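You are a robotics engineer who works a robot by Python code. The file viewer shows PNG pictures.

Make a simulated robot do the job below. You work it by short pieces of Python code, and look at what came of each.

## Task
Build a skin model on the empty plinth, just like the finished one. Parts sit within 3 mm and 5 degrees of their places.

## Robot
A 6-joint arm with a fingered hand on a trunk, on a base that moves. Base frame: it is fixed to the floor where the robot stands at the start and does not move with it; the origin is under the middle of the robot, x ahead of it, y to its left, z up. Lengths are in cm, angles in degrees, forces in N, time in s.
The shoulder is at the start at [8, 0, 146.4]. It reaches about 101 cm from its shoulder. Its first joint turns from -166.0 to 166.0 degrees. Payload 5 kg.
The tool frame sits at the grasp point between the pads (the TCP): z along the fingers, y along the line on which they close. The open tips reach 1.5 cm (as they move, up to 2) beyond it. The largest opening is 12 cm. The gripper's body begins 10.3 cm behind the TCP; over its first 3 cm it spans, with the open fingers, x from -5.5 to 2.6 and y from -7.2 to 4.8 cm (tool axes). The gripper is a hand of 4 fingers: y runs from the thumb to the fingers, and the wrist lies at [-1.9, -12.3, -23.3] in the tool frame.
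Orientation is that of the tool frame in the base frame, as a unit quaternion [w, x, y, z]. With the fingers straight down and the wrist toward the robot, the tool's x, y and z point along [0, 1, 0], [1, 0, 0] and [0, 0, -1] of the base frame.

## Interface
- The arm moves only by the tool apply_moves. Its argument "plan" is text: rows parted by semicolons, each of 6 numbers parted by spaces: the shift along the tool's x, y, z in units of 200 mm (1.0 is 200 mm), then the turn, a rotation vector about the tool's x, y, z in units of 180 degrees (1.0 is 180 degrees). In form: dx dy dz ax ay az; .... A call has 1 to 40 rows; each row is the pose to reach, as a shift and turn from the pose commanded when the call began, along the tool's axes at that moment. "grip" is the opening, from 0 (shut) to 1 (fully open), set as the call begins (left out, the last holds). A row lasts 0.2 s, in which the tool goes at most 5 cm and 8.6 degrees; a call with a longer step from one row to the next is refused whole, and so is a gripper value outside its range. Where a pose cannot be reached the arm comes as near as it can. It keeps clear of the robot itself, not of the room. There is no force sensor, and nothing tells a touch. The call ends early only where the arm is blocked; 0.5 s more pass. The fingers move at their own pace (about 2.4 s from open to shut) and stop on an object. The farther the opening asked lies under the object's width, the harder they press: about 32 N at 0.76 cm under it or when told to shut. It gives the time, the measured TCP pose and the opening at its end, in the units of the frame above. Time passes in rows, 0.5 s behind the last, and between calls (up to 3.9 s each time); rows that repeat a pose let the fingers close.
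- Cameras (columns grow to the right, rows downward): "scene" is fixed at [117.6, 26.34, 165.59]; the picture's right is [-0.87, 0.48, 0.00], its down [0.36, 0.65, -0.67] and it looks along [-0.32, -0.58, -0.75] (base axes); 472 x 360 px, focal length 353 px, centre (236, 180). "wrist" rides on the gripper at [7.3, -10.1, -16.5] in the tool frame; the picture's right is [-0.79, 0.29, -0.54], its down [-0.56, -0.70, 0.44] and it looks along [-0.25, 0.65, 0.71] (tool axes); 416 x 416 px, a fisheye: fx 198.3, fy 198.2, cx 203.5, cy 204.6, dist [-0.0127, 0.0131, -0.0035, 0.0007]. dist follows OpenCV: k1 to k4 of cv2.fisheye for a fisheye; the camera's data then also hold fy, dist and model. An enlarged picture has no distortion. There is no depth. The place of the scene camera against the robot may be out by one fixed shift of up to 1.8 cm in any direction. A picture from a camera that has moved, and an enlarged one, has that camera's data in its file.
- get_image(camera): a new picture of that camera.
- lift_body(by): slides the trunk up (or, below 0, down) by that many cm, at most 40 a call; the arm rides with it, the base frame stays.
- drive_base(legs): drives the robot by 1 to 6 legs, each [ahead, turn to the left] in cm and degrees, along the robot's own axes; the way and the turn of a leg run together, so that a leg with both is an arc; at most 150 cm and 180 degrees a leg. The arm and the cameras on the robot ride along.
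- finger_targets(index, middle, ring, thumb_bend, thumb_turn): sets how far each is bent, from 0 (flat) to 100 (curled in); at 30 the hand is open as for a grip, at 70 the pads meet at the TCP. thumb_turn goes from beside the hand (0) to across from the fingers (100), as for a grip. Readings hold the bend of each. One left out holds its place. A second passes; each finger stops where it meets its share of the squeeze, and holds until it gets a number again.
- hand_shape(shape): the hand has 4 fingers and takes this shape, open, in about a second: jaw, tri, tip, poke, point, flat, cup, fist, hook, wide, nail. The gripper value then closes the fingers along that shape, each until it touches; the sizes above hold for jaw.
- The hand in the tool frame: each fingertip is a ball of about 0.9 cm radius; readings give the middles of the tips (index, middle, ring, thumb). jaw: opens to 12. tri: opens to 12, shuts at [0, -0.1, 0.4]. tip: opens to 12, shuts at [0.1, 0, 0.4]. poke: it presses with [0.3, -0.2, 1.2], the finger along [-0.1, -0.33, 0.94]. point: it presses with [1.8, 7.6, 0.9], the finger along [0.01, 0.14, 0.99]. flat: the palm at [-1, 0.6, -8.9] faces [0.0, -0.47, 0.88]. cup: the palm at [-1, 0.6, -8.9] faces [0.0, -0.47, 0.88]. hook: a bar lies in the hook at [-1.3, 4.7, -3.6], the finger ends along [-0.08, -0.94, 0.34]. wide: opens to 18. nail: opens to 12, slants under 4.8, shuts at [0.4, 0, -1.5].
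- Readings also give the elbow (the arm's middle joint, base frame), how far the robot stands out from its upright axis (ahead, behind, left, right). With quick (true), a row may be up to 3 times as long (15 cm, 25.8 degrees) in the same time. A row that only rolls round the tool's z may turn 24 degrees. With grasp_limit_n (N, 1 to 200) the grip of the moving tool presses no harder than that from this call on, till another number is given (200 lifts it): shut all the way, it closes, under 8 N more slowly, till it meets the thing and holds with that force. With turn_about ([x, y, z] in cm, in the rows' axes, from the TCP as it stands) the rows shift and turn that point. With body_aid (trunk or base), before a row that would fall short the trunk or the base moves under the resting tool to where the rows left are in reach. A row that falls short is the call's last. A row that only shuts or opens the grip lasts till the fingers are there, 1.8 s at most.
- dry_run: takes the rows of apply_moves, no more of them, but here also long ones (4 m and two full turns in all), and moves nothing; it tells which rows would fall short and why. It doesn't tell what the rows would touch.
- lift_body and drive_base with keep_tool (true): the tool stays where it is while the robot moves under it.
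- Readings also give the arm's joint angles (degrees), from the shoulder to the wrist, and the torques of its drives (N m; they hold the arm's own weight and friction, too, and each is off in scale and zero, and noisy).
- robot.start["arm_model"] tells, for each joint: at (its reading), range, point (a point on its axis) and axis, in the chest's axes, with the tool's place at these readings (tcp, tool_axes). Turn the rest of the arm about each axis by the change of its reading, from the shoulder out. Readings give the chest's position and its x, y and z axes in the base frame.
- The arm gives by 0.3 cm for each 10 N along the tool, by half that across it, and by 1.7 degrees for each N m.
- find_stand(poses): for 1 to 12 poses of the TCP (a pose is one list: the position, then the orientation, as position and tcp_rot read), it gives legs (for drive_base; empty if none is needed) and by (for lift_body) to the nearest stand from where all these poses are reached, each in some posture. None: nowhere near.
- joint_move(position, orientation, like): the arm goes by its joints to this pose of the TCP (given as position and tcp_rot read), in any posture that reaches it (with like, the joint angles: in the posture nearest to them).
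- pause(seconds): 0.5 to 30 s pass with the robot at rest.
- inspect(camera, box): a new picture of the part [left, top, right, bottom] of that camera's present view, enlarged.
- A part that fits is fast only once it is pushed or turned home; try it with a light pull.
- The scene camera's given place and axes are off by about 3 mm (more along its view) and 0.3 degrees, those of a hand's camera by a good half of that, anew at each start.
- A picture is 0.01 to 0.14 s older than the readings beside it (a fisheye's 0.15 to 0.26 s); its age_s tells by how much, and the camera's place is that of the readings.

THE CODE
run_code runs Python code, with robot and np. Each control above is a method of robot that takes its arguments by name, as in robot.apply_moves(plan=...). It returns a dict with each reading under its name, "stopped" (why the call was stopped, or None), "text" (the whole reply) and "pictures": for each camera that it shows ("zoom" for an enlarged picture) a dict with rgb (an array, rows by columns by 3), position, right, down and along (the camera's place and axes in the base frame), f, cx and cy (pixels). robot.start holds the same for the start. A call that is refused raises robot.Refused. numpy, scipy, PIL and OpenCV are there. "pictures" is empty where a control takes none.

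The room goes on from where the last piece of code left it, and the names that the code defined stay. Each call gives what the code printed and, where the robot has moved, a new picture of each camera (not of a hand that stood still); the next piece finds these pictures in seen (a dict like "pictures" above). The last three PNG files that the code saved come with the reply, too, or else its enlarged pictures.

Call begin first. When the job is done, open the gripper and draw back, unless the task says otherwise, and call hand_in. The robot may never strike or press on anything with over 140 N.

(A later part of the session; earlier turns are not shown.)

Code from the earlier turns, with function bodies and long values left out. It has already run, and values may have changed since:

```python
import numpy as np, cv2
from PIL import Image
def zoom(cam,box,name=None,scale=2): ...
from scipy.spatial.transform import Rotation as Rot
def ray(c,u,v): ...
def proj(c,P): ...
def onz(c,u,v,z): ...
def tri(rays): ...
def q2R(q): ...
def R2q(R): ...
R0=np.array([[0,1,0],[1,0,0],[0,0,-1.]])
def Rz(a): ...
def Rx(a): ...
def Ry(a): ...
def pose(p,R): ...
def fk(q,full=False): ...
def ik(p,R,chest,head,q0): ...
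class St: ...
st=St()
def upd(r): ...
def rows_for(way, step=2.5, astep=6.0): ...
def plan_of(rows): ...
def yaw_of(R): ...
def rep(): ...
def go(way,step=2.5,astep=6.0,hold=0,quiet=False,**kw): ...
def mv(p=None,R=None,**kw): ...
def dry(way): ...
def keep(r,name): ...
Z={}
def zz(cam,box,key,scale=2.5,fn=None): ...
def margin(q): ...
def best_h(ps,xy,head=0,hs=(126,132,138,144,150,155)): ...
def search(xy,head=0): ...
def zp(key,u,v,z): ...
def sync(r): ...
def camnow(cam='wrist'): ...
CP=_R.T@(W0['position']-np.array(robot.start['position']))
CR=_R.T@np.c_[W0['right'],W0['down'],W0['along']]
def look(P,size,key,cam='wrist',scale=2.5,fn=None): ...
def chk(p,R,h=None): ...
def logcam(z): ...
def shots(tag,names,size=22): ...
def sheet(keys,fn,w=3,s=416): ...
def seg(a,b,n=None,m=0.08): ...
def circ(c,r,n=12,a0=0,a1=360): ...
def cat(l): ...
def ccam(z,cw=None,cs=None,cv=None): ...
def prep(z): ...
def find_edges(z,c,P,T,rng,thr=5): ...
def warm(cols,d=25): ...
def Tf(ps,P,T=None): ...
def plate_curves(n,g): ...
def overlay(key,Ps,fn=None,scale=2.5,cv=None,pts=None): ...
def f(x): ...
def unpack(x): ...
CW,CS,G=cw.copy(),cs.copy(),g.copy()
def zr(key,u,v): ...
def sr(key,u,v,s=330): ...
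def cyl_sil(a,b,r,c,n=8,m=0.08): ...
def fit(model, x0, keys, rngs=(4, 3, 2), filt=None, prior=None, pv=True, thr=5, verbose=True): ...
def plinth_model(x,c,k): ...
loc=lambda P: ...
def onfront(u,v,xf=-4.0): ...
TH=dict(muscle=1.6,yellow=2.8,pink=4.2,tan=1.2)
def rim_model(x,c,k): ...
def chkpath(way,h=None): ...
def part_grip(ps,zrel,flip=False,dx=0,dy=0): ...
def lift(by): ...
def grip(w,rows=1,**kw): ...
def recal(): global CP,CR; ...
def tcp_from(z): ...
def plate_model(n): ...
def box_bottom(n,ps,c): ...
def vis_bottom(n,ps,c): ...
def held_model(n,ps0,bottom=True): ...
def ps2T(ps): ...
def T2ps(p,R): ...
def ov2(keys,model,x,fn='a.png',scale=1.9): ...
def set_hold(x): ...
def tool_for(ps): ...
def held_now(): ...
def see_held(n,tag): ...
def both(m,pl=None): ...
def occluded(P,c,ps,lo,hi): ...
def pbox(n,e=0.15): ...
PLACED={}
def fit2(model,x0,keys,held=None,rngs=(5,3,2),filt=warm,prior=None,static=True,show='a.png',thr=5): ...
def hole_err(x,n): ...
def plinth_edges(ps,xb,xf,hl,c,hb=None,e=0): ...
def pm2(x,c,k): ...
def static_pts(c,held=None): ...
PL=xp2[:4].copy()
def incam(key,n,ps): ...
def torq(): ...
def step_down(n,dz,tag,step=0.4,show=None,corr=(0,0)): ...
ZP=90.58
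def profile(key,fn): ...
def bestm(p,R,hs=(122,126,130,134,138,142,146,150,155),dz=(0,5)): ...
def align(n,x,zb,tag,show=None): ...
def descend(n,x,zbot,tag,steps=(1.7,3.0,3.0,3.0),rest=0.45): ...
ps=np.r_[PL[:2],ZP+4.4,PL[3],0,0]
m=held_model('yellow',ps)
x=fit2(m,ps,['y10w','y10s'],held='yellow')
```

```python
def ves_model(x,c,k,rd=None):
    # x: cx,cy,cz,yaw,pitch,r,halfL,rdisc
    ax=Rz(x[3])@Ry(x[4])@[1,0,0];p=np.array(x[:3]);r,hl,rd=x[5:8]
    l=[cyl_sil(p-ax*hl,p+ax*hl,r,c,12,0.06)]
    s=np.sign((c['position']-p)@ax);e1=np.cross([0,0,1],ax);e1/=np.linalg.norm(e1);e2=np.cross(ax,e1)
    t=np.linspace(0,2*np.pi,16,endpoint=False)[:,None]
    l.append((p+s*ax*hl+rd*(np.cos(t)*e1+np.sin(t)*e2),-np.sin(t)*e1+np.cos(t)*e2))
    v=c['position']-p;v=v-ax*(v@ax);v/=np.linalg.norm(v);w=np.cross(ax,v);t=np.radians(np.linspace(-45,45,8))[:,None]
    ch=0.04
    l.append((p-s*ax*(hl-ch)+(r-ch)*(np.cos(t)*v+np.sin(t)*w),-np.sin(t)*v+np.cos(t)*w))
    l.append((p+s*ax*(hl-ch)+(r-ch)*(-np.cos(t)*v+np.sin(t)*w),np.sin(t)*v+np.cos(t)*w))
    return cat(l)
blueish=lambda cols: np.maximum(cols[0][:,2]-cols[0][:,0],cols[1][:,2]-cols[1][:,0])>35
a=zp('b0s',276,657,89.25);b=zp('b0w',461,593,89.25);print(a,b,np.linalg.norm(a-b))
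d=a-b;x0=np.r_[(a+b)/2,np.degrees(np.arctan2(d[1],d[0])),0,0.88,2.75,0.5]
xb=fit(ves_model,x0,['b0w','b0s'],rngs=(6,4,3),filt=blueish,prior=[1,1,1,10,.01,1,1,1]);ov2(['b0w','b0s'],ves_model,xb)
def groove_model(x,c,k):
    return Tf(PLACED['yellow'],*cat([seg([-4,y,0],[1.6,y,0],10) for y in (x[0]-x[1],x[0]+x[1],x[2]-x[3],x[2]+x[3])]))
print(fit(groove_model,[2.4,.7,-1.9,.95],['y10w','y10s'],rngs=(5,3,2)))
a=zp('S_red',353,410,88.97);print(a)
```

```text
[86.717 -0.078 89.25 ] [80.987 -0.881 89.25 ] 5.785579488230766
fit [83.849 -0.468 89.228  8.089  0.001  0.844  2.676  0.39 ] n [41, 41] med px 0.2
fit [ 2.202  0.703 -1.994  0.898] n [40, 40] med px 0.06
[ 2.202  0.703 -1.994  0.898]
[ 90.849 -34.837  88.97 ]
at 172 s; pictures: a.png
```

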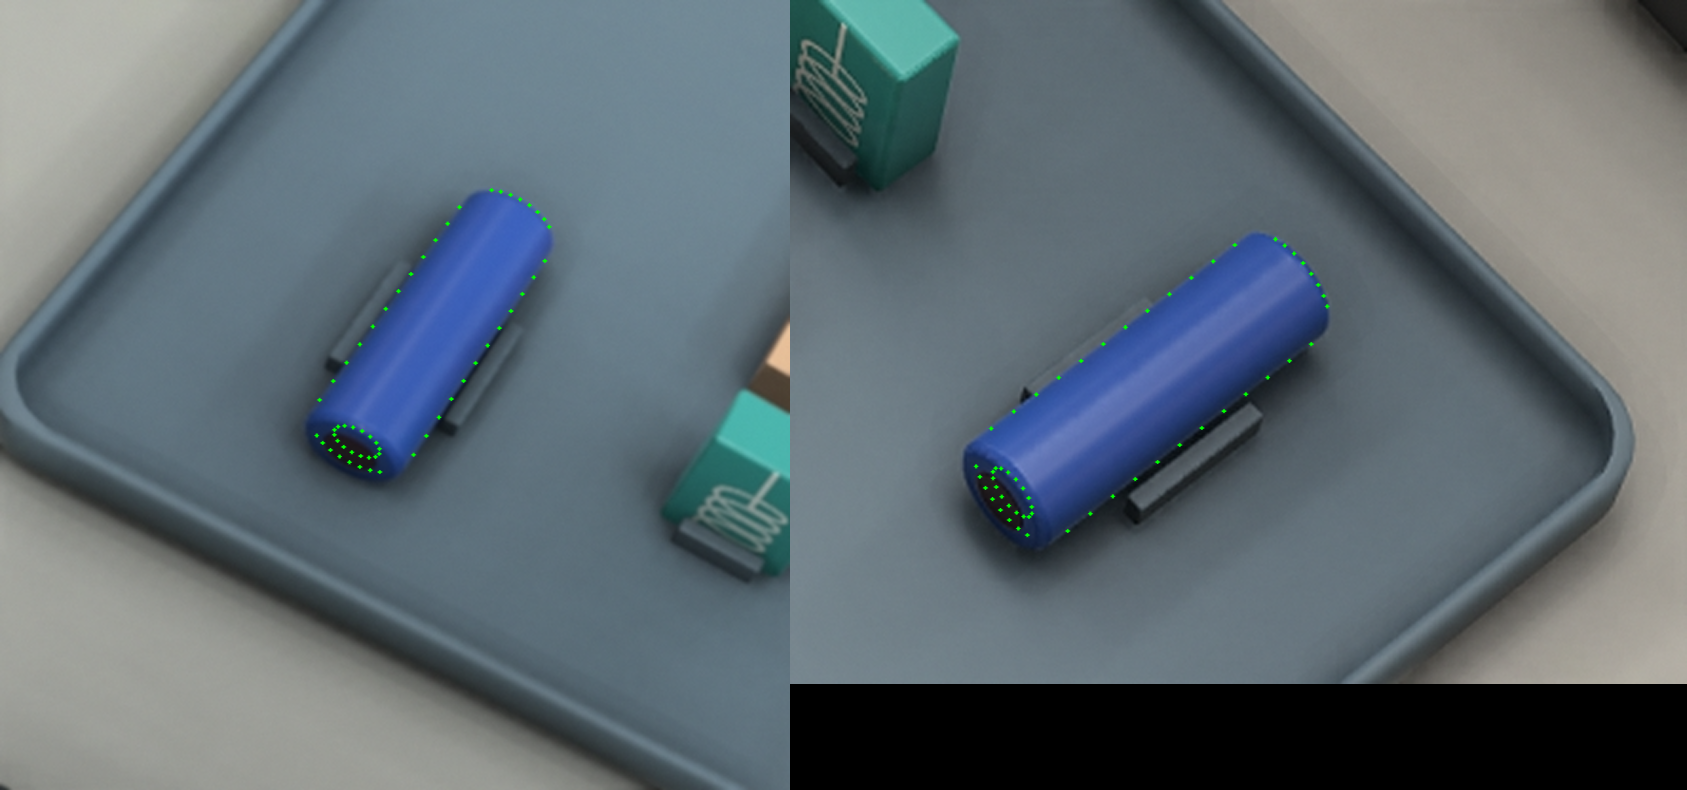

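```python
def ves_model(x,c,k):
    ax=Rz(x[3])@Ry(x[4])@[1,0,0];p=np.array(x[:3]);r,hl,rd=x[5:8]
    l=[cyl_sil(p-ax*hl,p+ax*hl,r,c,12,0.08)]
    s=np.sign((c['position']-p)@ax);e1=np.cross([0,0,1],ax);e1/=np.linalg.norm(e1);e2=np.cross(ax,e1)
    t=np.linspace(0,2*np.pi,16,endpoint=False)[:,None]
    l.append((p+s*ax*hl+rd*(np.cos(t)*e1+np.sin(t)*e2),-np.sin(t)*e1+np.cos(t)*e2))
    v=c['position']-p;v=v-ax*(v@ax);v/=np.linalg.norm(v);w=np.cross(ax,v);t=np.radians(np.linspace(-45,45,8))[:,None]
    l.append((p-s*ax*(hl-0.08)+(r-0.05)*(np.cos(t)*v+np.sin(t)*w),-np.sin(t)*v+np.cos(t)*w))
    l.append((p+s*ax*(hl-0.08)+(r-0.05)*(-np.cos(t)*v+np.sin(t)*w),np.sin(t)*v+np.cos(t)*w))
    return cat(l)
xb=fit(ves_model,[83.85,-.47,89.22,8.1,0,.85,2.86,.47],['b0w','b0s'],rngs=(3,3),filt=blueish,prior=[1,1,1,10,.01,1,1,1])
robot.hand_shape(shape='tip')
way=[([82,-30,108],Rz(4)@R0),([88,-41,102],Rz(4)@R0)]
if chkpath(way):
    go(way,grip=6.4/12,hold=3);logcam(look([88,-35,89],12,'r0w'));look([88,-35,89],10,'r0s',cam='scene');print(st.r['fingertips'])
```

```text
fit [83.87  -0.499 89.088  8.029  0.     0.847  2.823  0.455] n [44, 45] med px 0.14
path margin 17.4 err 0.0 end q [ 21.  13.   0.  99.  12. -77. -19.]
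t 177.2 p [ 87.88 -40.99 101.69] err [-0.12  0.01 -0.31] rerr [ 0.17 -0.16 -0.11] w 6.45 q [ 21.5  12.9   0.   98.6  12.5 -76.3 -19.2] stop None
cam in tool (meas) [  7.334 -10.151 -16.53 ] (cmd) [  7.327 -10.304 -16.21 ] rot meas [-0.05  0.01 -0.06] cmd [-0.21  0.17  0.05]
[[-0.03, 4.15, 0.52], [-1.15, -0.36, -5.5], [-3.35, -0.78, -6.54], [0.08, -4.21, 0.46]]
at 177 s; pictures: scene, wrist, r0w.png, r0s.png
```

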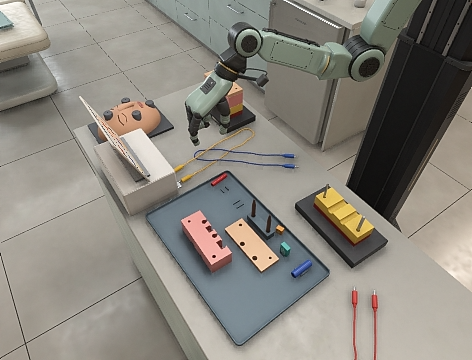

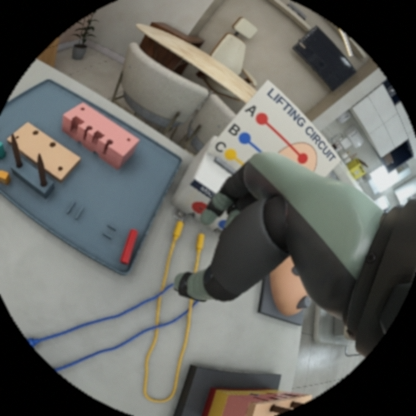

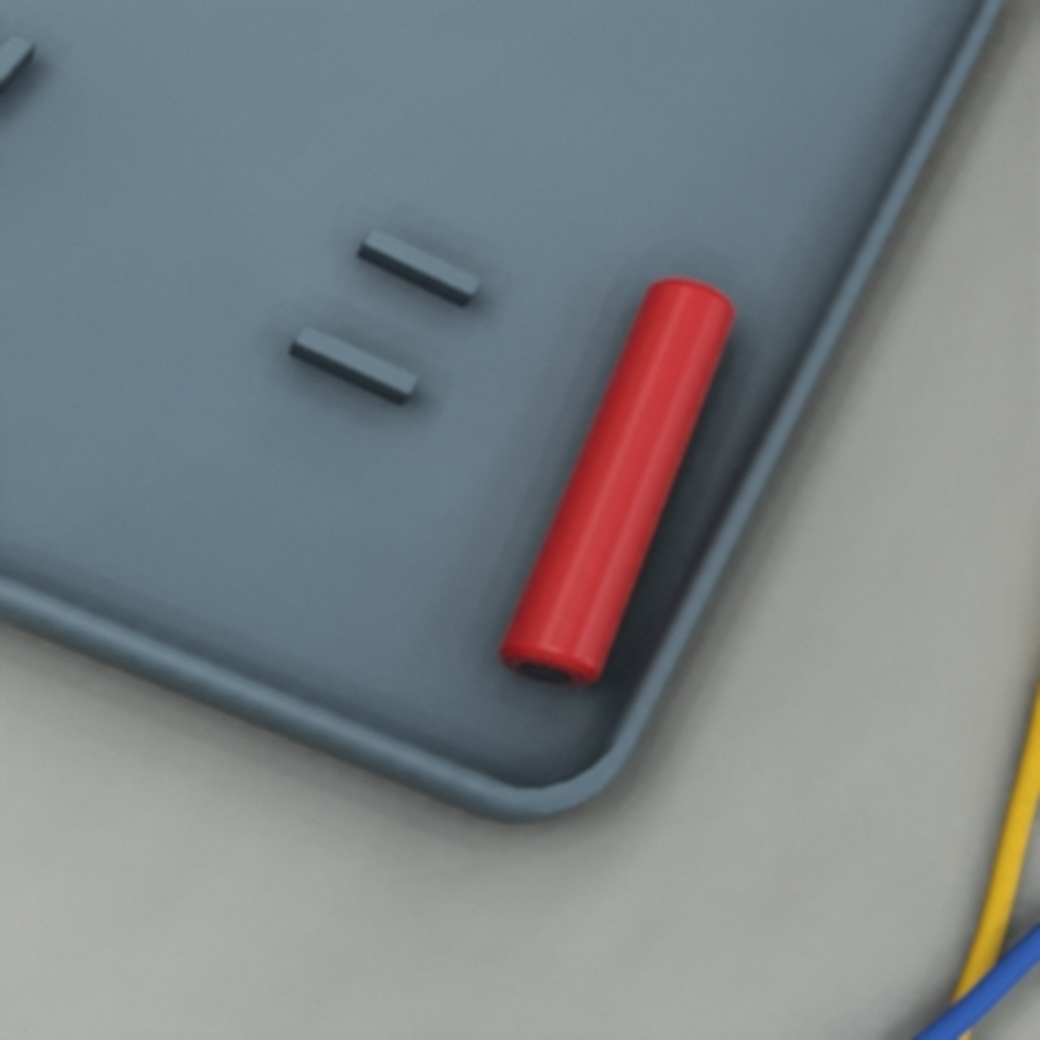

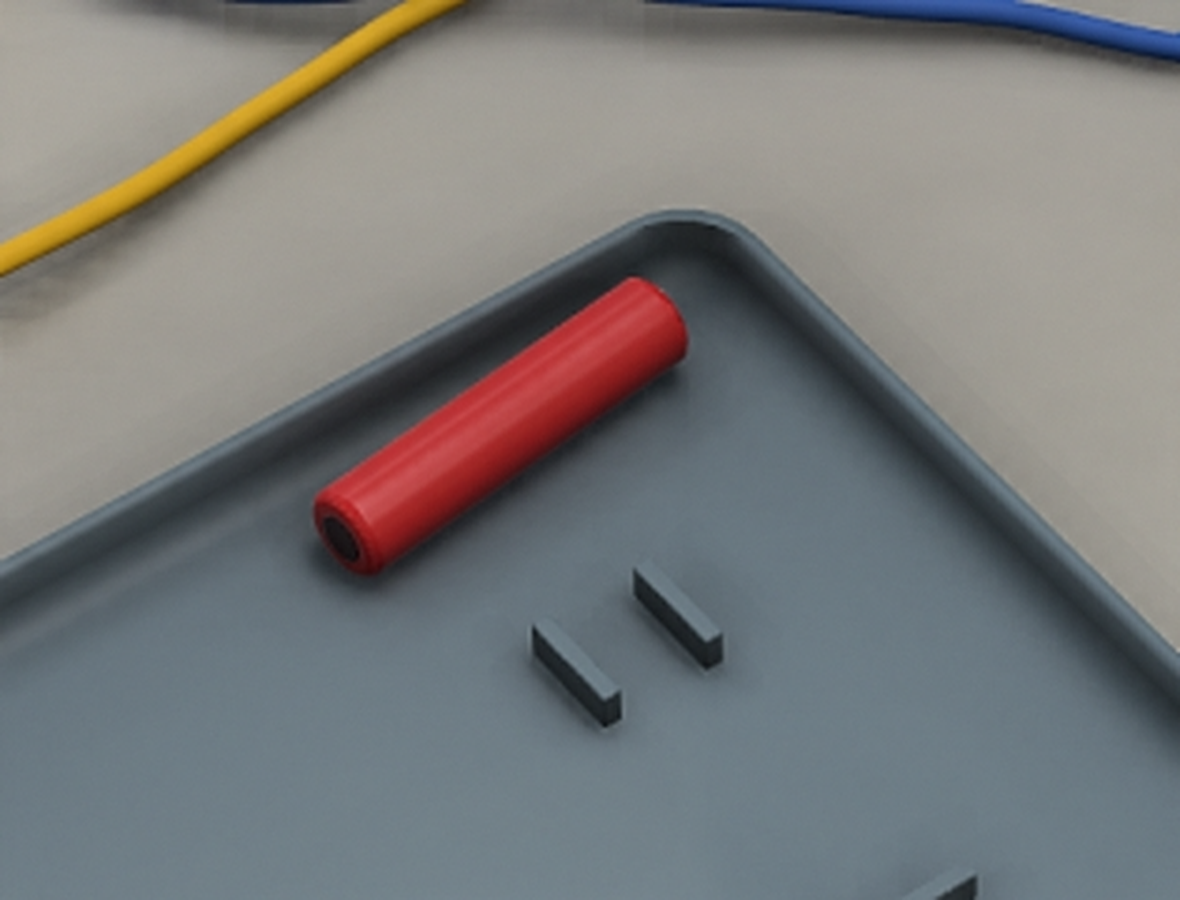

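```python
a=zp('r0s',341,539,89.02);b=zp('r0w',545,671,89.02);print(a,b,np.linalg.norm(a-b));d=a-b
xr=fit(ves_model,np.r_[(a+b)/2,np.degrees(np.arctan2(d[1],d[0])),0,0.62,2.83,0.34],['r0w','r0s'],rngs=(4,3,3),filt=warm,prior=[1,1,.02,10,.01,1,1,1]);ov2(['r0w','r0s'],ves_model,xr,'b.png')
# rim: outer silhouette in the wrist view and in the scene view
print('corner',tri([zr('r0w',568,796),zr('r0s',692,216)]))
vl=lambda P:Rz(-xr[3])@(P-xr[:3])
for uv in ((0,582),(250,688),(480,778),(545,786),(600,755),(640,680),(760,440),(975,10)): print('inner rim edge',vl(zp('r0w',*uv,89.4)))
vl2=lambda P:Rz(-xb[3])@(P-xb[:3])
for uv in ((80,570),(400,730),(700,880),(980,1020)): print('blue: inner rim edge',vl2(zp('b0w',*uv,89.4)))
for uv in ((545,5),(800,245),(1060,500)): print('blue: rim top (scene)',vl2(zp('b0s',*uv,89.45)))
mv([84,-14,106],Rz(-40)@R0,hold=1)
robot.hand_shape(shape='nail')
for w in (6.4,4.5,3.0,2.2,1.2):
    grip(w)
grip(2.4);profile('prof2','a.png')
```

```text
[ 90.872 -34.725  89.02 ] [ 85.441 -36.18   89.02 ] 5.621799947851921
fit [ 88.156 -35.478  89.025  15.05    0.      0.635   2.816   0.367] n [40, 43] med px 0.16
corner (array([ 84.306, -37.351,  89.249]), [0.043, 0.043])
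inner rim edge [-3.648  6.127  0.375]
inner rim edge [-4.031  3.194  0.375]
inner rim edge [-4.326  0.332  0.375]
inner rim edge [-4.218 -0.439  0.375]
inner rim edge [-3.693 -0.945  0.375]
inner rim edge [-2.674 -1.094  0.375]
inner rim edge [ 0.922 -1.522  0.375]
inner rim edge [ 9.181 -2.503  0.375]
blue: inner rim edge [-5.063  3.578  0.312]
blue: inner rim edge [-5.001 -0.314  0.312]
blue: inner rim edge [-4.939 -4.207  0.312]
blue: inner rim edge [-4.877 -8.074  0.312]
blue: rim top (scene) [-4.8   -3.866  0.362]
blue: rim top (scene) [-4.904 -0.048  0.362]
blue: rim top (scene) [-4.917  3.754  0.362]
t 180.2 p [ 84.01 -14.12 105.81] err [ 0.01 -0.12 -0.19] rerr [ 0.25 -0.26 -0.05] w 6.45 q [-24.1  16.9   0.  100.2 -34.7 -99.8  58. ] stop None
w 6.35 tips [[-0.02, 4.1, -0.23], [-1.15, -0.36, -5.5], [-3.35, -0.78, -6.54], [-0.08, -4.2, -0.4]] bend [51.0, 93.0, 95.0, 44.0, 100.0]
w 4.42 tips [[0.32, 3.08, -1.44], [-1.11, -0.5, -5.63], [-3.25, -0.83, -6.6], [0.37, -3.13, -1.62]] bend [66.0, 93.0, 95.0, 45.0, 100.0]
w 2.98 tips [[0.44, 2.26, -1.51], [-1.11, -0.4, -5.63], [-3.25, -0.83, -6.6], [0.34, -2.37, -1.69]] bend [71.0, 93.0, 95.0, 48.0, 100.0]
w 2.25 tips [[0.44, 1.99, -1.5], [-1.2, -0.52, -5.54], [-3.34, -0.84, -6.48], [0.26, -2.12, -1.7]] bend [72.0, 93.0, 95.0, 48.0, 100.0]
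w 1.23 tips [[0.51, 1.54, -1.55], [-1.19, -0.41, -5.58], [-3.29, -0.78, -6.6], [0.27, -1.54, -1.76]] bend [74.0, 93.0, 95.0, 48.0, 100.0]
w 2.37 tips [[0.41, 2.07, -1.41], [-1.19, -0.41, -5.58], [-3.26, -0.81, -6.47], [0.3, -2.26, -1.56]] bend [72.0, 93.0, 95.0, 48.0, 100.0]
at 189 s; pictures: scene, wrist, b.png, a.png
```

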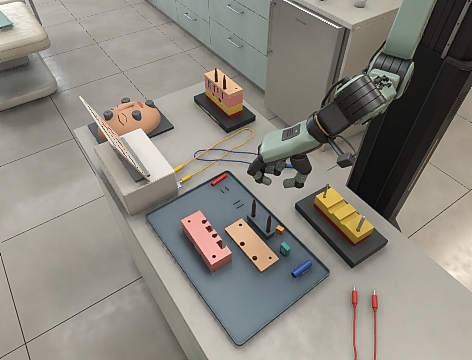

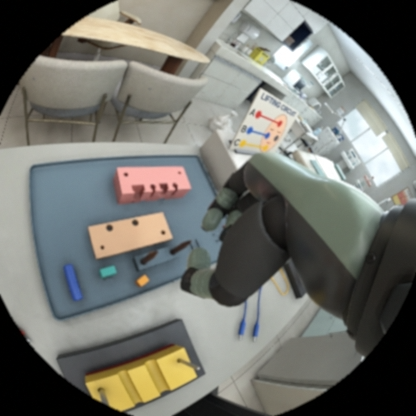

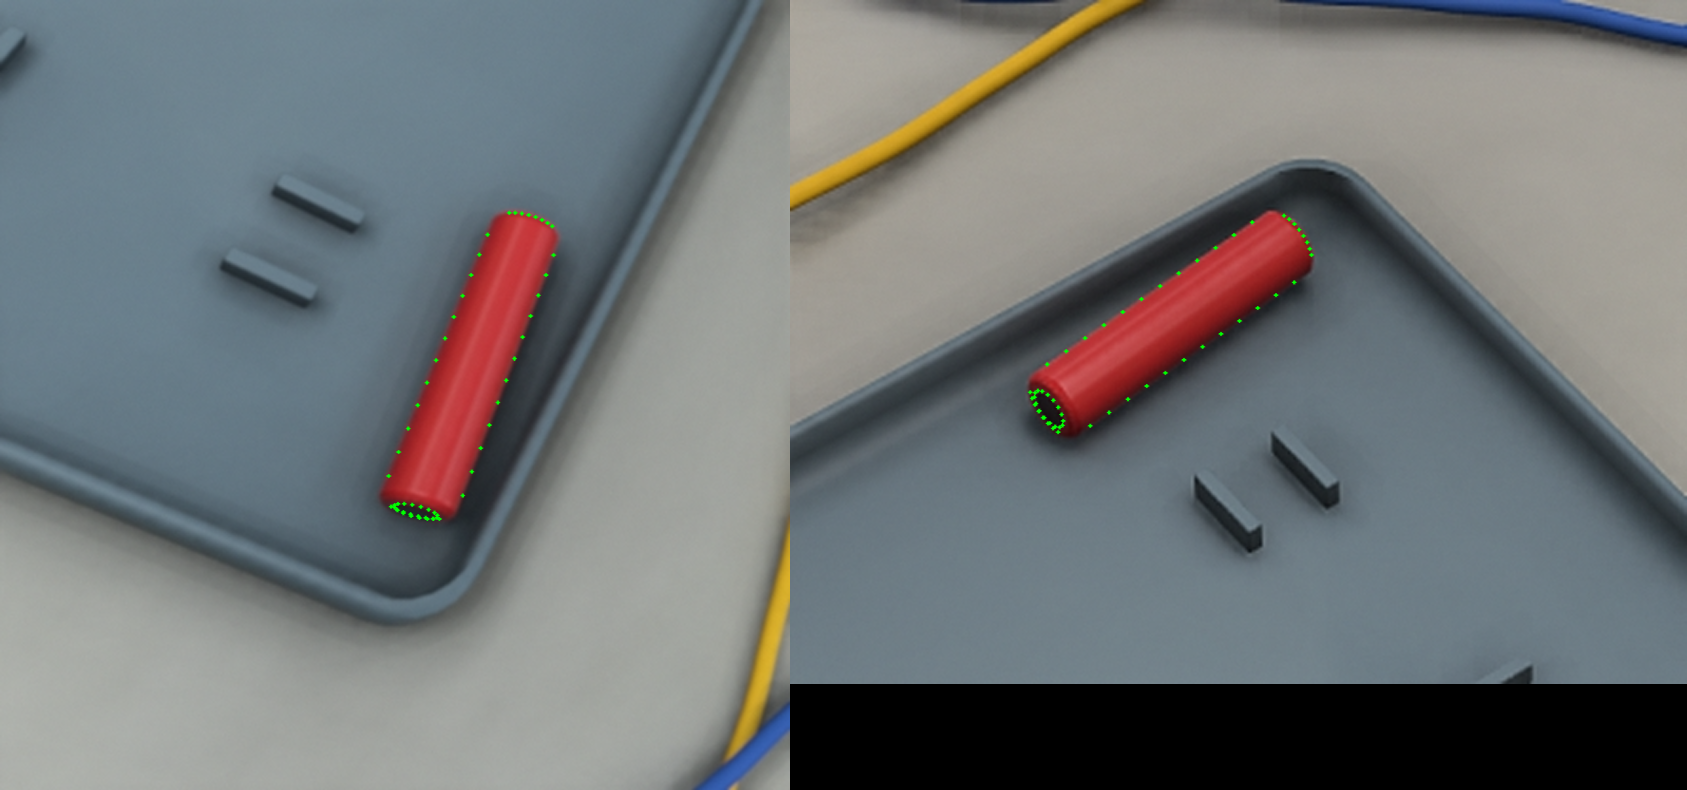

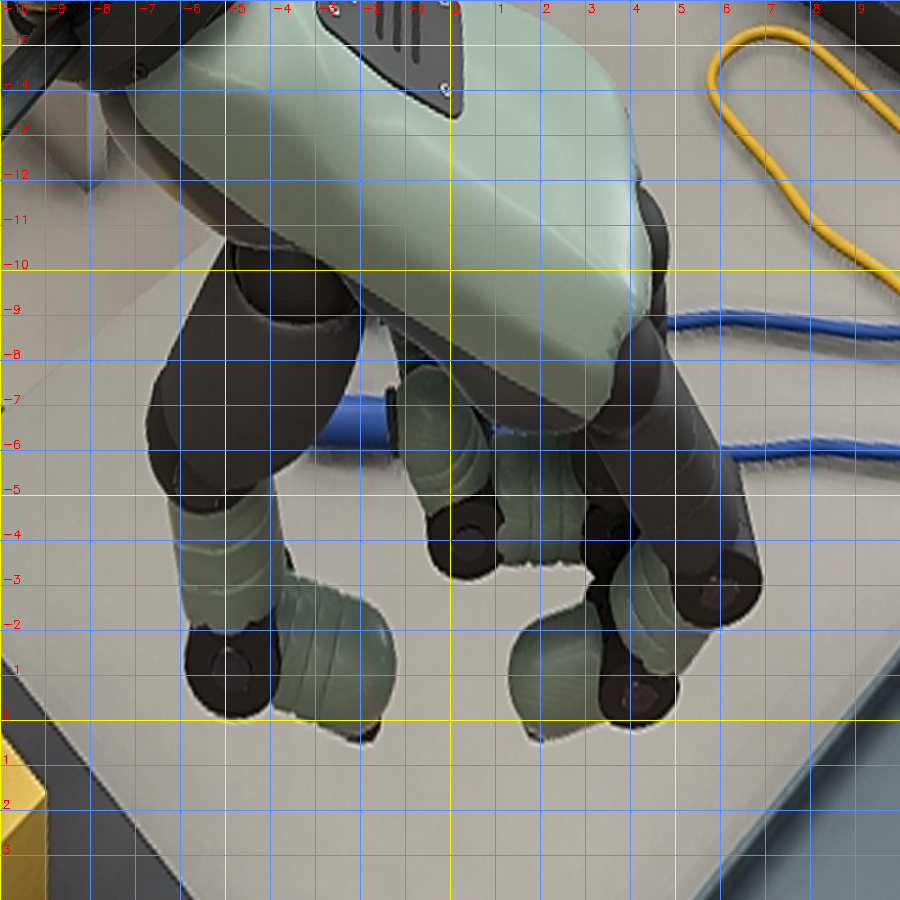

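```python
mv([84,-8,106],Rz(-10)@R0,quiet=True)
robot.hand_shape(shape='tip')
xb[2]=89.22;Rb=Rz(xb[3])@R0;axb=Rz(xb[3])@[1,0,0]
p0=xb[:3]+axb*0.3;way=[([p0[0],p0[1],100],Rb)]
chkpath(way+[([p0[0],p0[1],90],Rb)])
go(way,grip=6.8/12,hold=1)
mv([p0[0],p0[1],92.2],Rb,step=1.2,hold=3);print(st.r['fingertips'])
def tips_world(z,use_cv=True):
    c=ccam(z,cv=z.get('cv') if use_cv else None);Rc=np.c_[c['right'],c['down'],c['along']]
    # undo the mount correction to get the tool
    Rc0=Rc@Rot.from_rotvec(np.radians(CW[3:])).as_matrix().T;p=c['position']-Rc0@CW[:3];R=Rc0@CR.T;tp=p-R@CP
    return tp,R,np.array(st.r['fingertips'])@R.T+tp
logcam(look([84,-2,90],16,'b1w',fn='tmp.jpg'));look([84,-.5,91],14,'b1s',cam='scene',fn='tmp.jpg')
x=fit2(ves_model,xb,['b1w','b1s'],filt=blueish,rngs=(5,3,2),prior=[1,1,.02,10,.01,.01,.01,.01],show=None)
tp,R,T=tips_world(Z['b1w']);print('tcp',tp,tp-st.cp,'tips in vessel frame',(T-x[:3])@Rz(x[3]))
Image.fromarray(np.hstack([overlay(k,np.vstack([T[[0,3]],ves_model(x,ccam(Z[k]),k)[0]]),scale=2,cv=Z[k]['cv'])[:720] for k in ('b1w','b1s')])).save('a.png')
```

```text
path margin 31.6 err 0.0 end q [-28.  16.   0.  75. -18. -58.  31.]
t 193.5 p [ 84.15  -0.43 100.09] err [-0.017  0.027  0.09 ] rerr [ 0.42 -0.21  0.08] w 5.5 q [-28.2  16.    0.   91.2 -15.3 -73.2  25.2] stop None
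t 195.7 p [84.25 -0.37 92.04] err [ 0.083  0.087 -0.16 ] rerr [ 0.33 -0.14  0.08] w 6.71 q [-28.2  15.4   0.   78.6 -16.9 -60.6  29.2] stop None
[[0.04, 4.29, 0.46], [-1.24, -0.45, -5.54], [-3.31, -0.79, -6.55], [0.06, -4.39, 0.36]]
cam in tool (meas) [  7.306 -10.181 -16.473] (cmd) [  7.276 -10.15  -16.32 ] rot meas [ 0.07  0.06 -0.17] cmd [-0.12  0.37 -0.25]
fit [83.918 -0.453 89.23   7.94   0.     0.838  2.822  0.452] n [(27, 3), (23, 0)] med px 0.15
   view b1w [-0.01  -0.04  -0.1    0.035 -0.009 -0.045]
tcp [84.175 -0.261 92.164] [ 0.009  0.196 -0.036] tips in vessel frame [[ 4.572  0.227  2.484]
 [-0.172 -1.123  8.465]
 [-0.5   -3.202  9.461]
 [-4.108  0.186  2.565]]
at 196 s; pictures: scene, wrist, a.png
```

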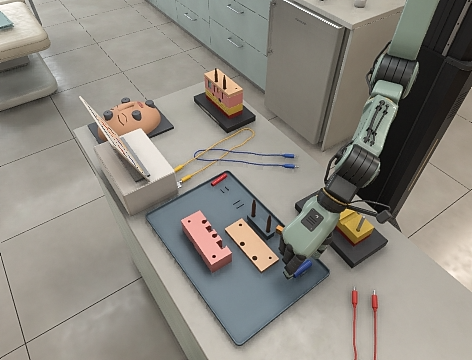

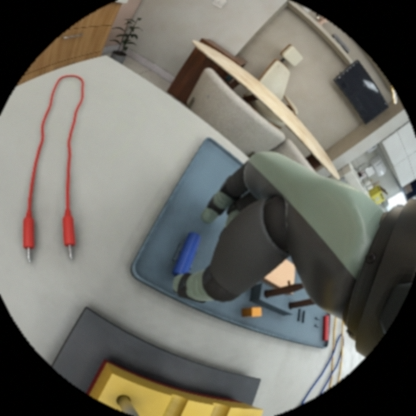

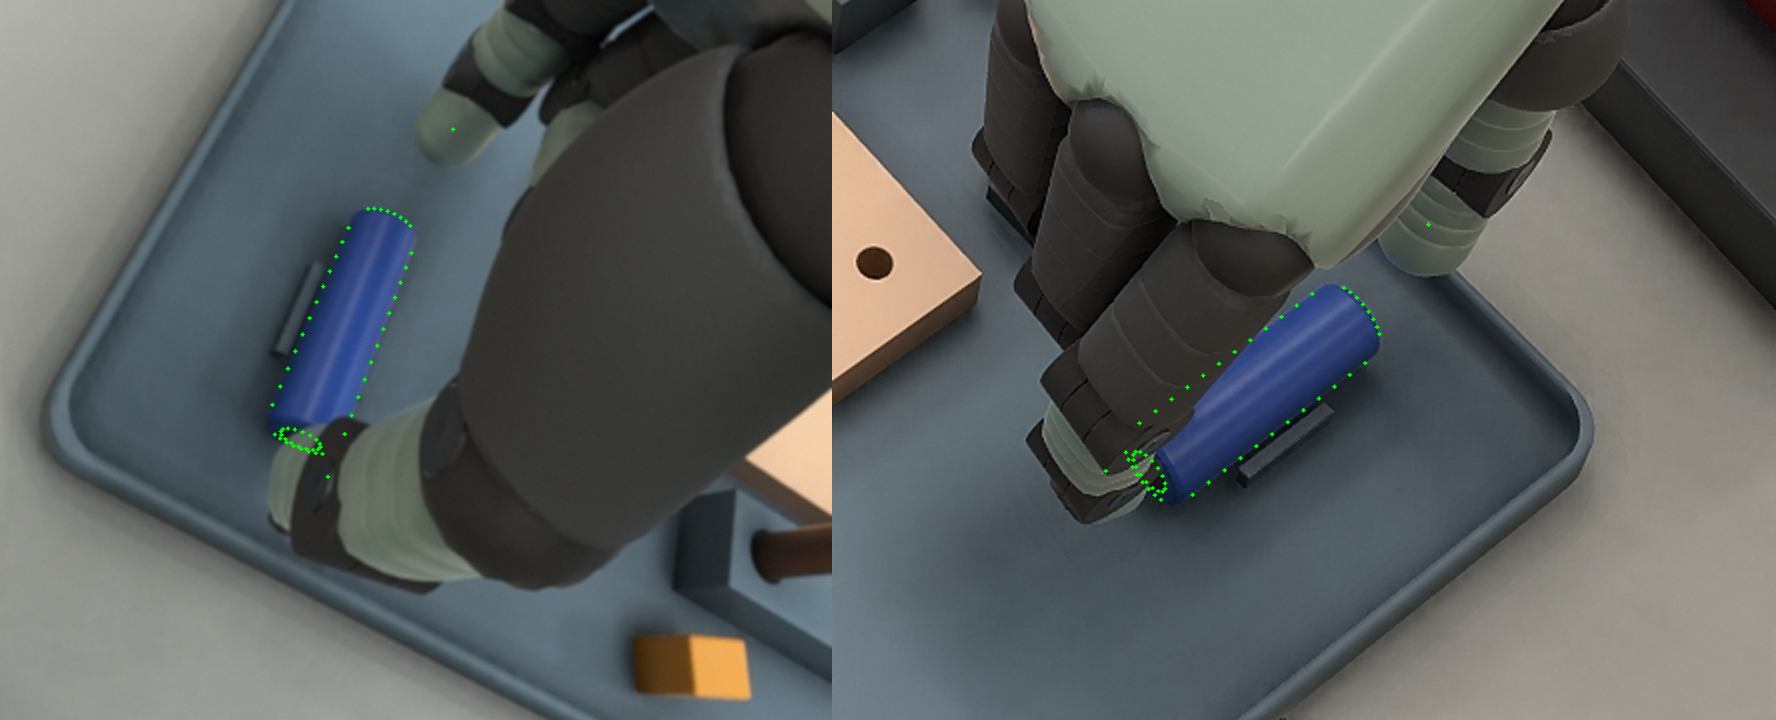

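```python
lat=Rz(xb[3])@[0,1,0];c0=st.cp.copy()
go([(c0+axb*0.15-lat*0.15-[0,0,1.5],Rb),(c0+axb*0.4-lat*0.15-[0,0,2.22],Rb)],step=0.4,hold=2)
r=grip(0,rows=4,grasp_limit_n=8);rep()
mv(st.cp+[0,0,3],step=0.6,hold=3);print(st.r['fingertips'],st.r['width'])
logcam(look([84,-2,92],16,'b2w',fn='tmp.jpg'));look([84,-.5,93],14,'b2s',cam='scene',fn='tmp.jpg')
x0=xb.copy();x0[:3]+=axb*0.55+[0,0,3]
x=fit2(ves_model,x0,['b2w','b2s'],filt=blueish,rngs=(9,6,3,2),prior=[1,1,1,10,10,.01,.01,.01])
```

```text
t 197.4 p [84.71 -0.47 89.94] err [ 0.126  0.08  -0.04 ] rerr [ 0.42 -0.21  0.08] w 6.72 q [-27.9  16.2   0.   73.9 -17.4 -56.7  30.2] stop None
w 5.17 tips [[-0.05, 3.45, 0.51], [-1.17, -0.51, -5.89], [-3.28, -0.84, -6.9], [-0.02, -3.62, 0.46]] bend [52.0, 95.0, 97.0, 53.0, 100.0]
t 198.7 p [84.68 -0.48 89.97] err [ 0.096  0.07  -0.01 ] rerr [ 0.33 -0.14  0.08] w 5.17 q [-27.9  16.2   0.   74.  -17.4 -56.8  30.2] stop None
t 200.5 p [84.63 -0.47 92.8 ] err [ 0.046  0.08  -0.18 ] rerr [ 0.33 -0.14  0.08] w 5.01 q [-27.9  15.7   0.   79.5 -16.5 -61.7  28.5] stop None
[[-0.05, 3.45, 0.51], [-1.22, -0.3, -6.92], [-3.26, -0.54, -7.78], [-0.02, -3.61, 0.19]] 5.01
cam in tool (meas) [  7.353 -10.154 -16.483] (cmd) [  7.321 -10.161 -16.31 ] rot meas [ 0.08  0.13 -0.09] cmd [-0.1   0.44 -0.18]
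fit [84.603 -0.383 92.281  5.947  5.255  0.797  2.82   0.458] n [(35, 17), (20, 0)] med px 0.14
   view b2w [ 0.085 -0.002 -0.039 -0.004  0.03  -0.054]
at 201 s; pictures: scene, wrist, a.png
```

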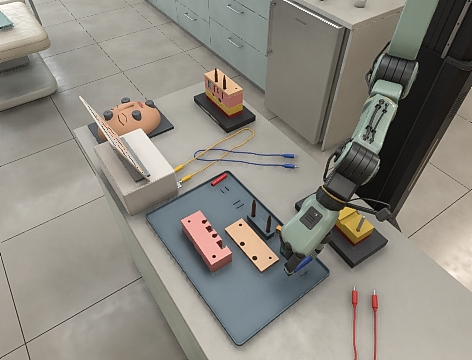

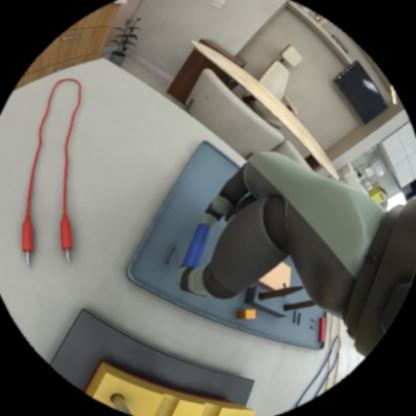

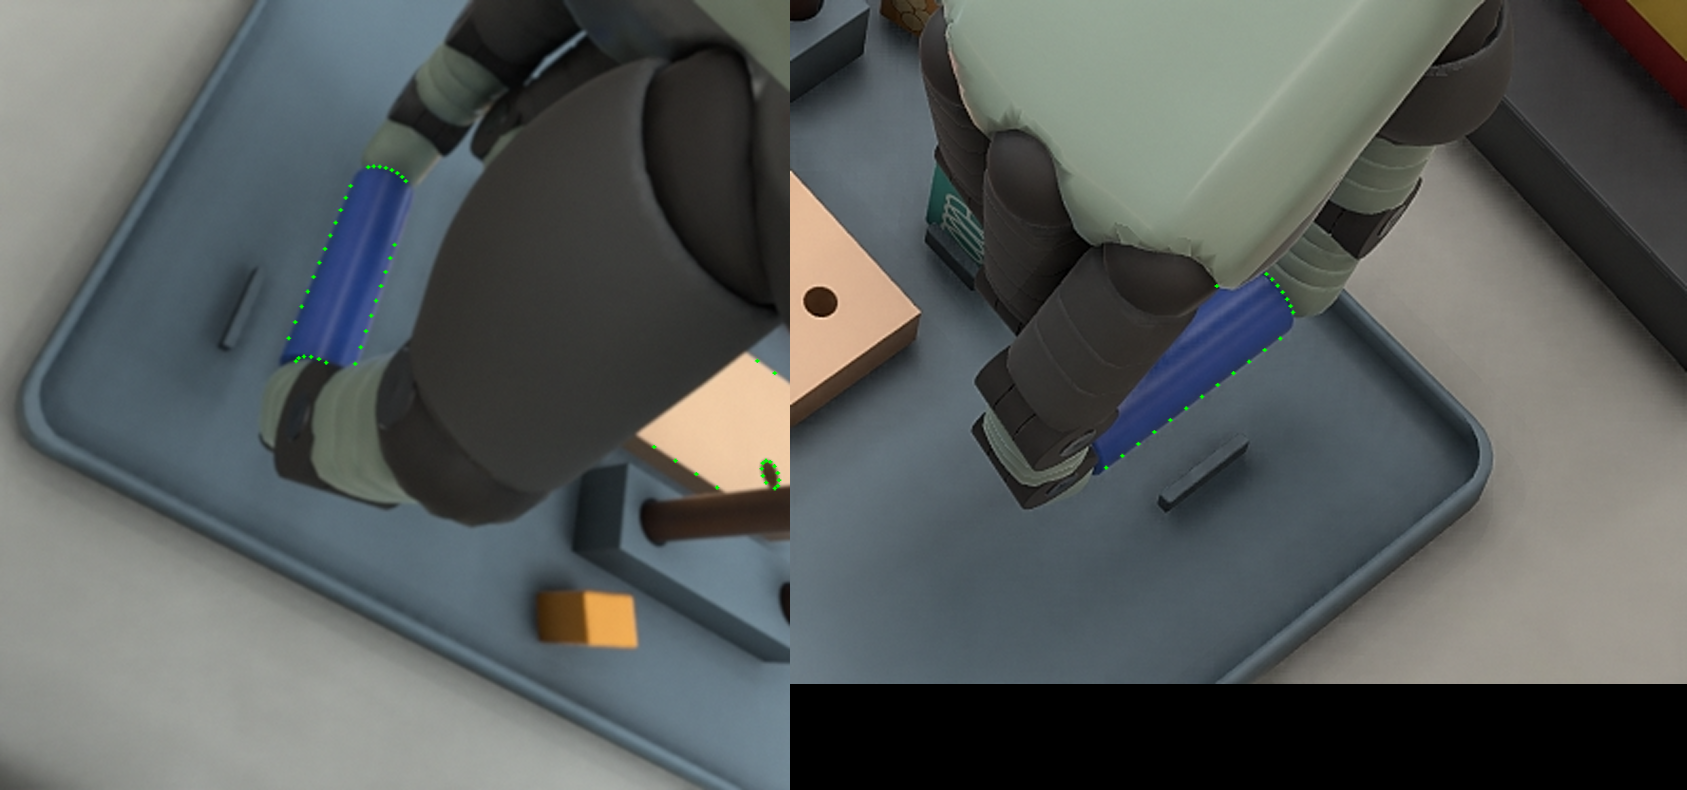

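```python
def set_holdR(p,R): st.hp=st.cR.T@(np.array(p)-st.cp);st.hR=st.cR.T@R;print('in hand',st.hp,np.degrees(Rot.from_matrix(R0@st.hR).as_rotvec()))
def tool_forR(p,R): Rt=R@st.hR.T;return np.array(p)-Rt@st.hp,Rt
def held_pR(): return st.cp+st.cR@st.hp,st.cR@st.hR
def ves_x(dims):
    p,R=held_pR();a=R[:,0];return np.r_[p,np.degrees(np.arctan2(a[1],a[0])),-np.degrees(np.arcsin(a[2])),dims]
BD=[0.845,2.82,0.455];RD=[0.635,2.816,0.367]
def set_ves(x,roll): set_holdR(x[:3],Rz(x[3])@Ry(x[4])@Rx(roll))
set_ves(x,0)
Y=PLACED['yellow'][:4].copy()
tb=Tf(Y,np.array([-1.2,-2.0,-0.05]));Rtb=Rz(Y[3])@Rx(-24)
tp,tR=tool_forR(tb+[0,0,2.6],Rtb);print(tp)
way=[(st.cp+[0,0,11],st.cR),([tp[0]+3,tp[1]+1,105],tR),([tp[0],tp[1],104],tR),(tp,tR)]
if chkpath(way+[(tp-[0,0,2.6],tR)]):
    go(way[:3],step=1.5,astep=4);mv(tp,step=0.8,hold=3);print(st.r['fingertips'],st.r['width'])
    logcam(look(tb+[0,1,1],18,'b3w',fn='tmp.jpg'));look(tb+[0,0,2],15,'b3s',cam='scene',fn='tmp.jpg')
    x=fit2(ves_model,ves_x(BD),['b3w','b3s'],filt=blueish,rngs=(9,6,3,2),prior=[1,1,1,10,10,.003,.01,.01]);print('rel',Rz(-Y[3])@(x[:3]-tb),x[3]-Y[3],x[4])
```

```text
in hand [0.162 0.042 0.699] [ 0.095  5.255 -2.08 ]
[67.695 -8.08  98.222]
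path margin 19.7 err 0.0 end q [-48.  -3.   0. 104. -44. -85.  36.]
t 205.4 p [ 67.82  -8.12 103.85] err [ 0.125 -0.04  -0.15 ] rerr [ 0.17 -0.16  0.19] w 5.01 q [-48.1  -0.7   0.  115.5 -44.2 -94.9  26.5] stop None
t 207.9 p [67.64 -8.15 98.09] err [-0.055 -0.07  -0.132] rerr [ 0.17 -0.16  0.19] w 5.13 q [-48.2  -2.7   0.  107.7 -44.  -88.   33.4] stop None
[[0.11, 3.4, 0.5], [-1.22, -0.3, -6.92], [-3.26, -0.54, -7.78], [-0.13, -3.61, 0.4]] 5.13
cam in tool (meas) [  7.366 -10.099 -16.445] (cmd) [  7.299 -10.25  -16.283] rot meas [0.13 0.11 0.05] cmd [-0.1   0.27 -0.04]
fit [67.732 -8.32  97.468  3.797  0.264  0.844  2.813  0.455] n [(18, 153), (3, 0)] med px 0.18
   view b3w [ 0.085 -0.053  0.003 -0.051 -0.007  0.061]
rel [-0.078 -0.109  2.545] 0.5053960787589284 0.263705816126325
at 208 s; pictures: scene, wrist, a.png
```

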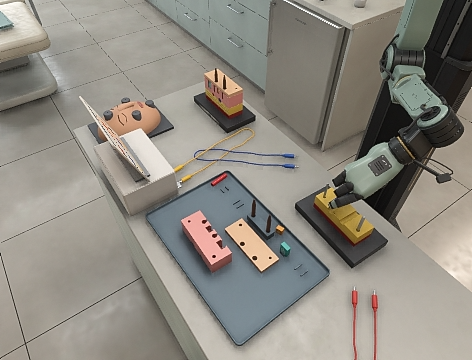

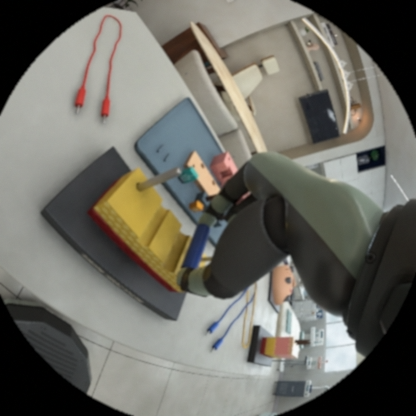

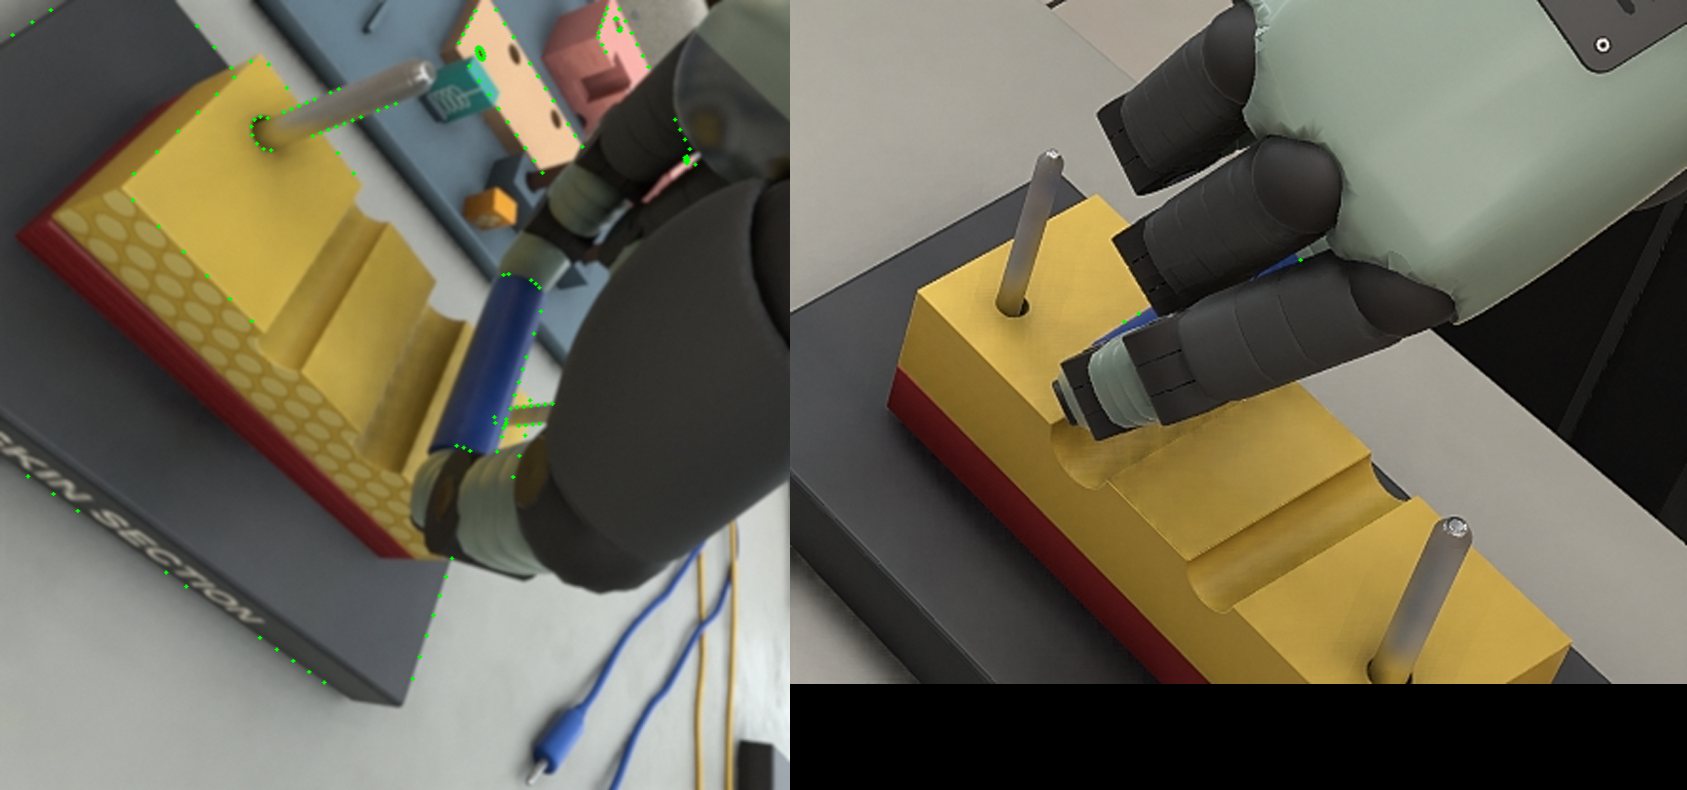

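```python
blueish=lambda cols: np.maximum(cols[0][:,2]-1.4*cols[0][:,0],cols[1][:,2]-1.4*cols[1][:,0])>12
def ves_see(tag,dims,filt,tgt,show='a.png'):
    logcam(look(tgt+[0,1,1],16,tag+'w',fn='tmp.jpg'));look(tgt+[0,0,2],15,tag+'s',cam='scene',fn='tmp.jpg')
    x=fit2(ves_model,ves_x(dims),[tag+'w',tag+'s'],filt=filt,rngs=(6,4,3,2),prior=[.3,.3,.15,4,3,.003,.01,.01],show=show);print('rel',Rz(-Y[3])@(x[:3]-tgt),x[3]-Y[3],x[4]);return x
x=ves_see('b3',BD,blueish,tb,None);set_ves(x,-24)
mv(*tool_forR(tb+[0,0,1.1],Rtb),step=0.3,astep=1,hold=3)
x=ves_see('b4',BD,blueish,tb)
```

```text
cam in tool (meas) [  7.366 -10.099 -16.445] (cmd) [  7.299 -10.25  -16.283] rot meas [0.13 0.11 0.05] cmd [-0.1   0.27 -0.04]
fit [67.737 -8.21  97.583  3.541 -0.51   0.845  2.653  0.451] n [(19, 109), (5, 0)] med px 0.19
   view b3w [ 0.097 -0.048 -0.002 -0.032 -0.026  0.04 ]
rel [-0.066 -0.     2.661] 0.2492996900758384 -0.5096809280398812
in hand [ 0.139 -0.019  0.638] [ 0.087  4.688 -2.06 ]
t 209.8 p [67.69 -7.9  96.52] err [-0.078  0.175 -0.142] rerr [ 0.28 -0.37 -0.12] w 5.12 q [-48.1  -2.5   0.  105.  -43.9 -86.5  35.2] stop None
cam in tool (meas) [  7.266  -9.972 -16.521] (cmd) [  7.475 -10.089 -16.445] rot meas [ 0.06  0.13 -0.18] cmd [-0.25  0.35  0.11]
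fit [67.817 -8.075 95.823  2.346 -0.335  0.846  2.824  0.457] n [(24, 89), (4, 0)] med px 0.17
   view b4w [-0.055  0.082  0.046 -0.043 -0.02  -0.011]
rel [0.021 0.13  0.901] -0.9457333324653772 -0.3347471406577247
at 210 s; pictures: scene, wrist, a.png
```

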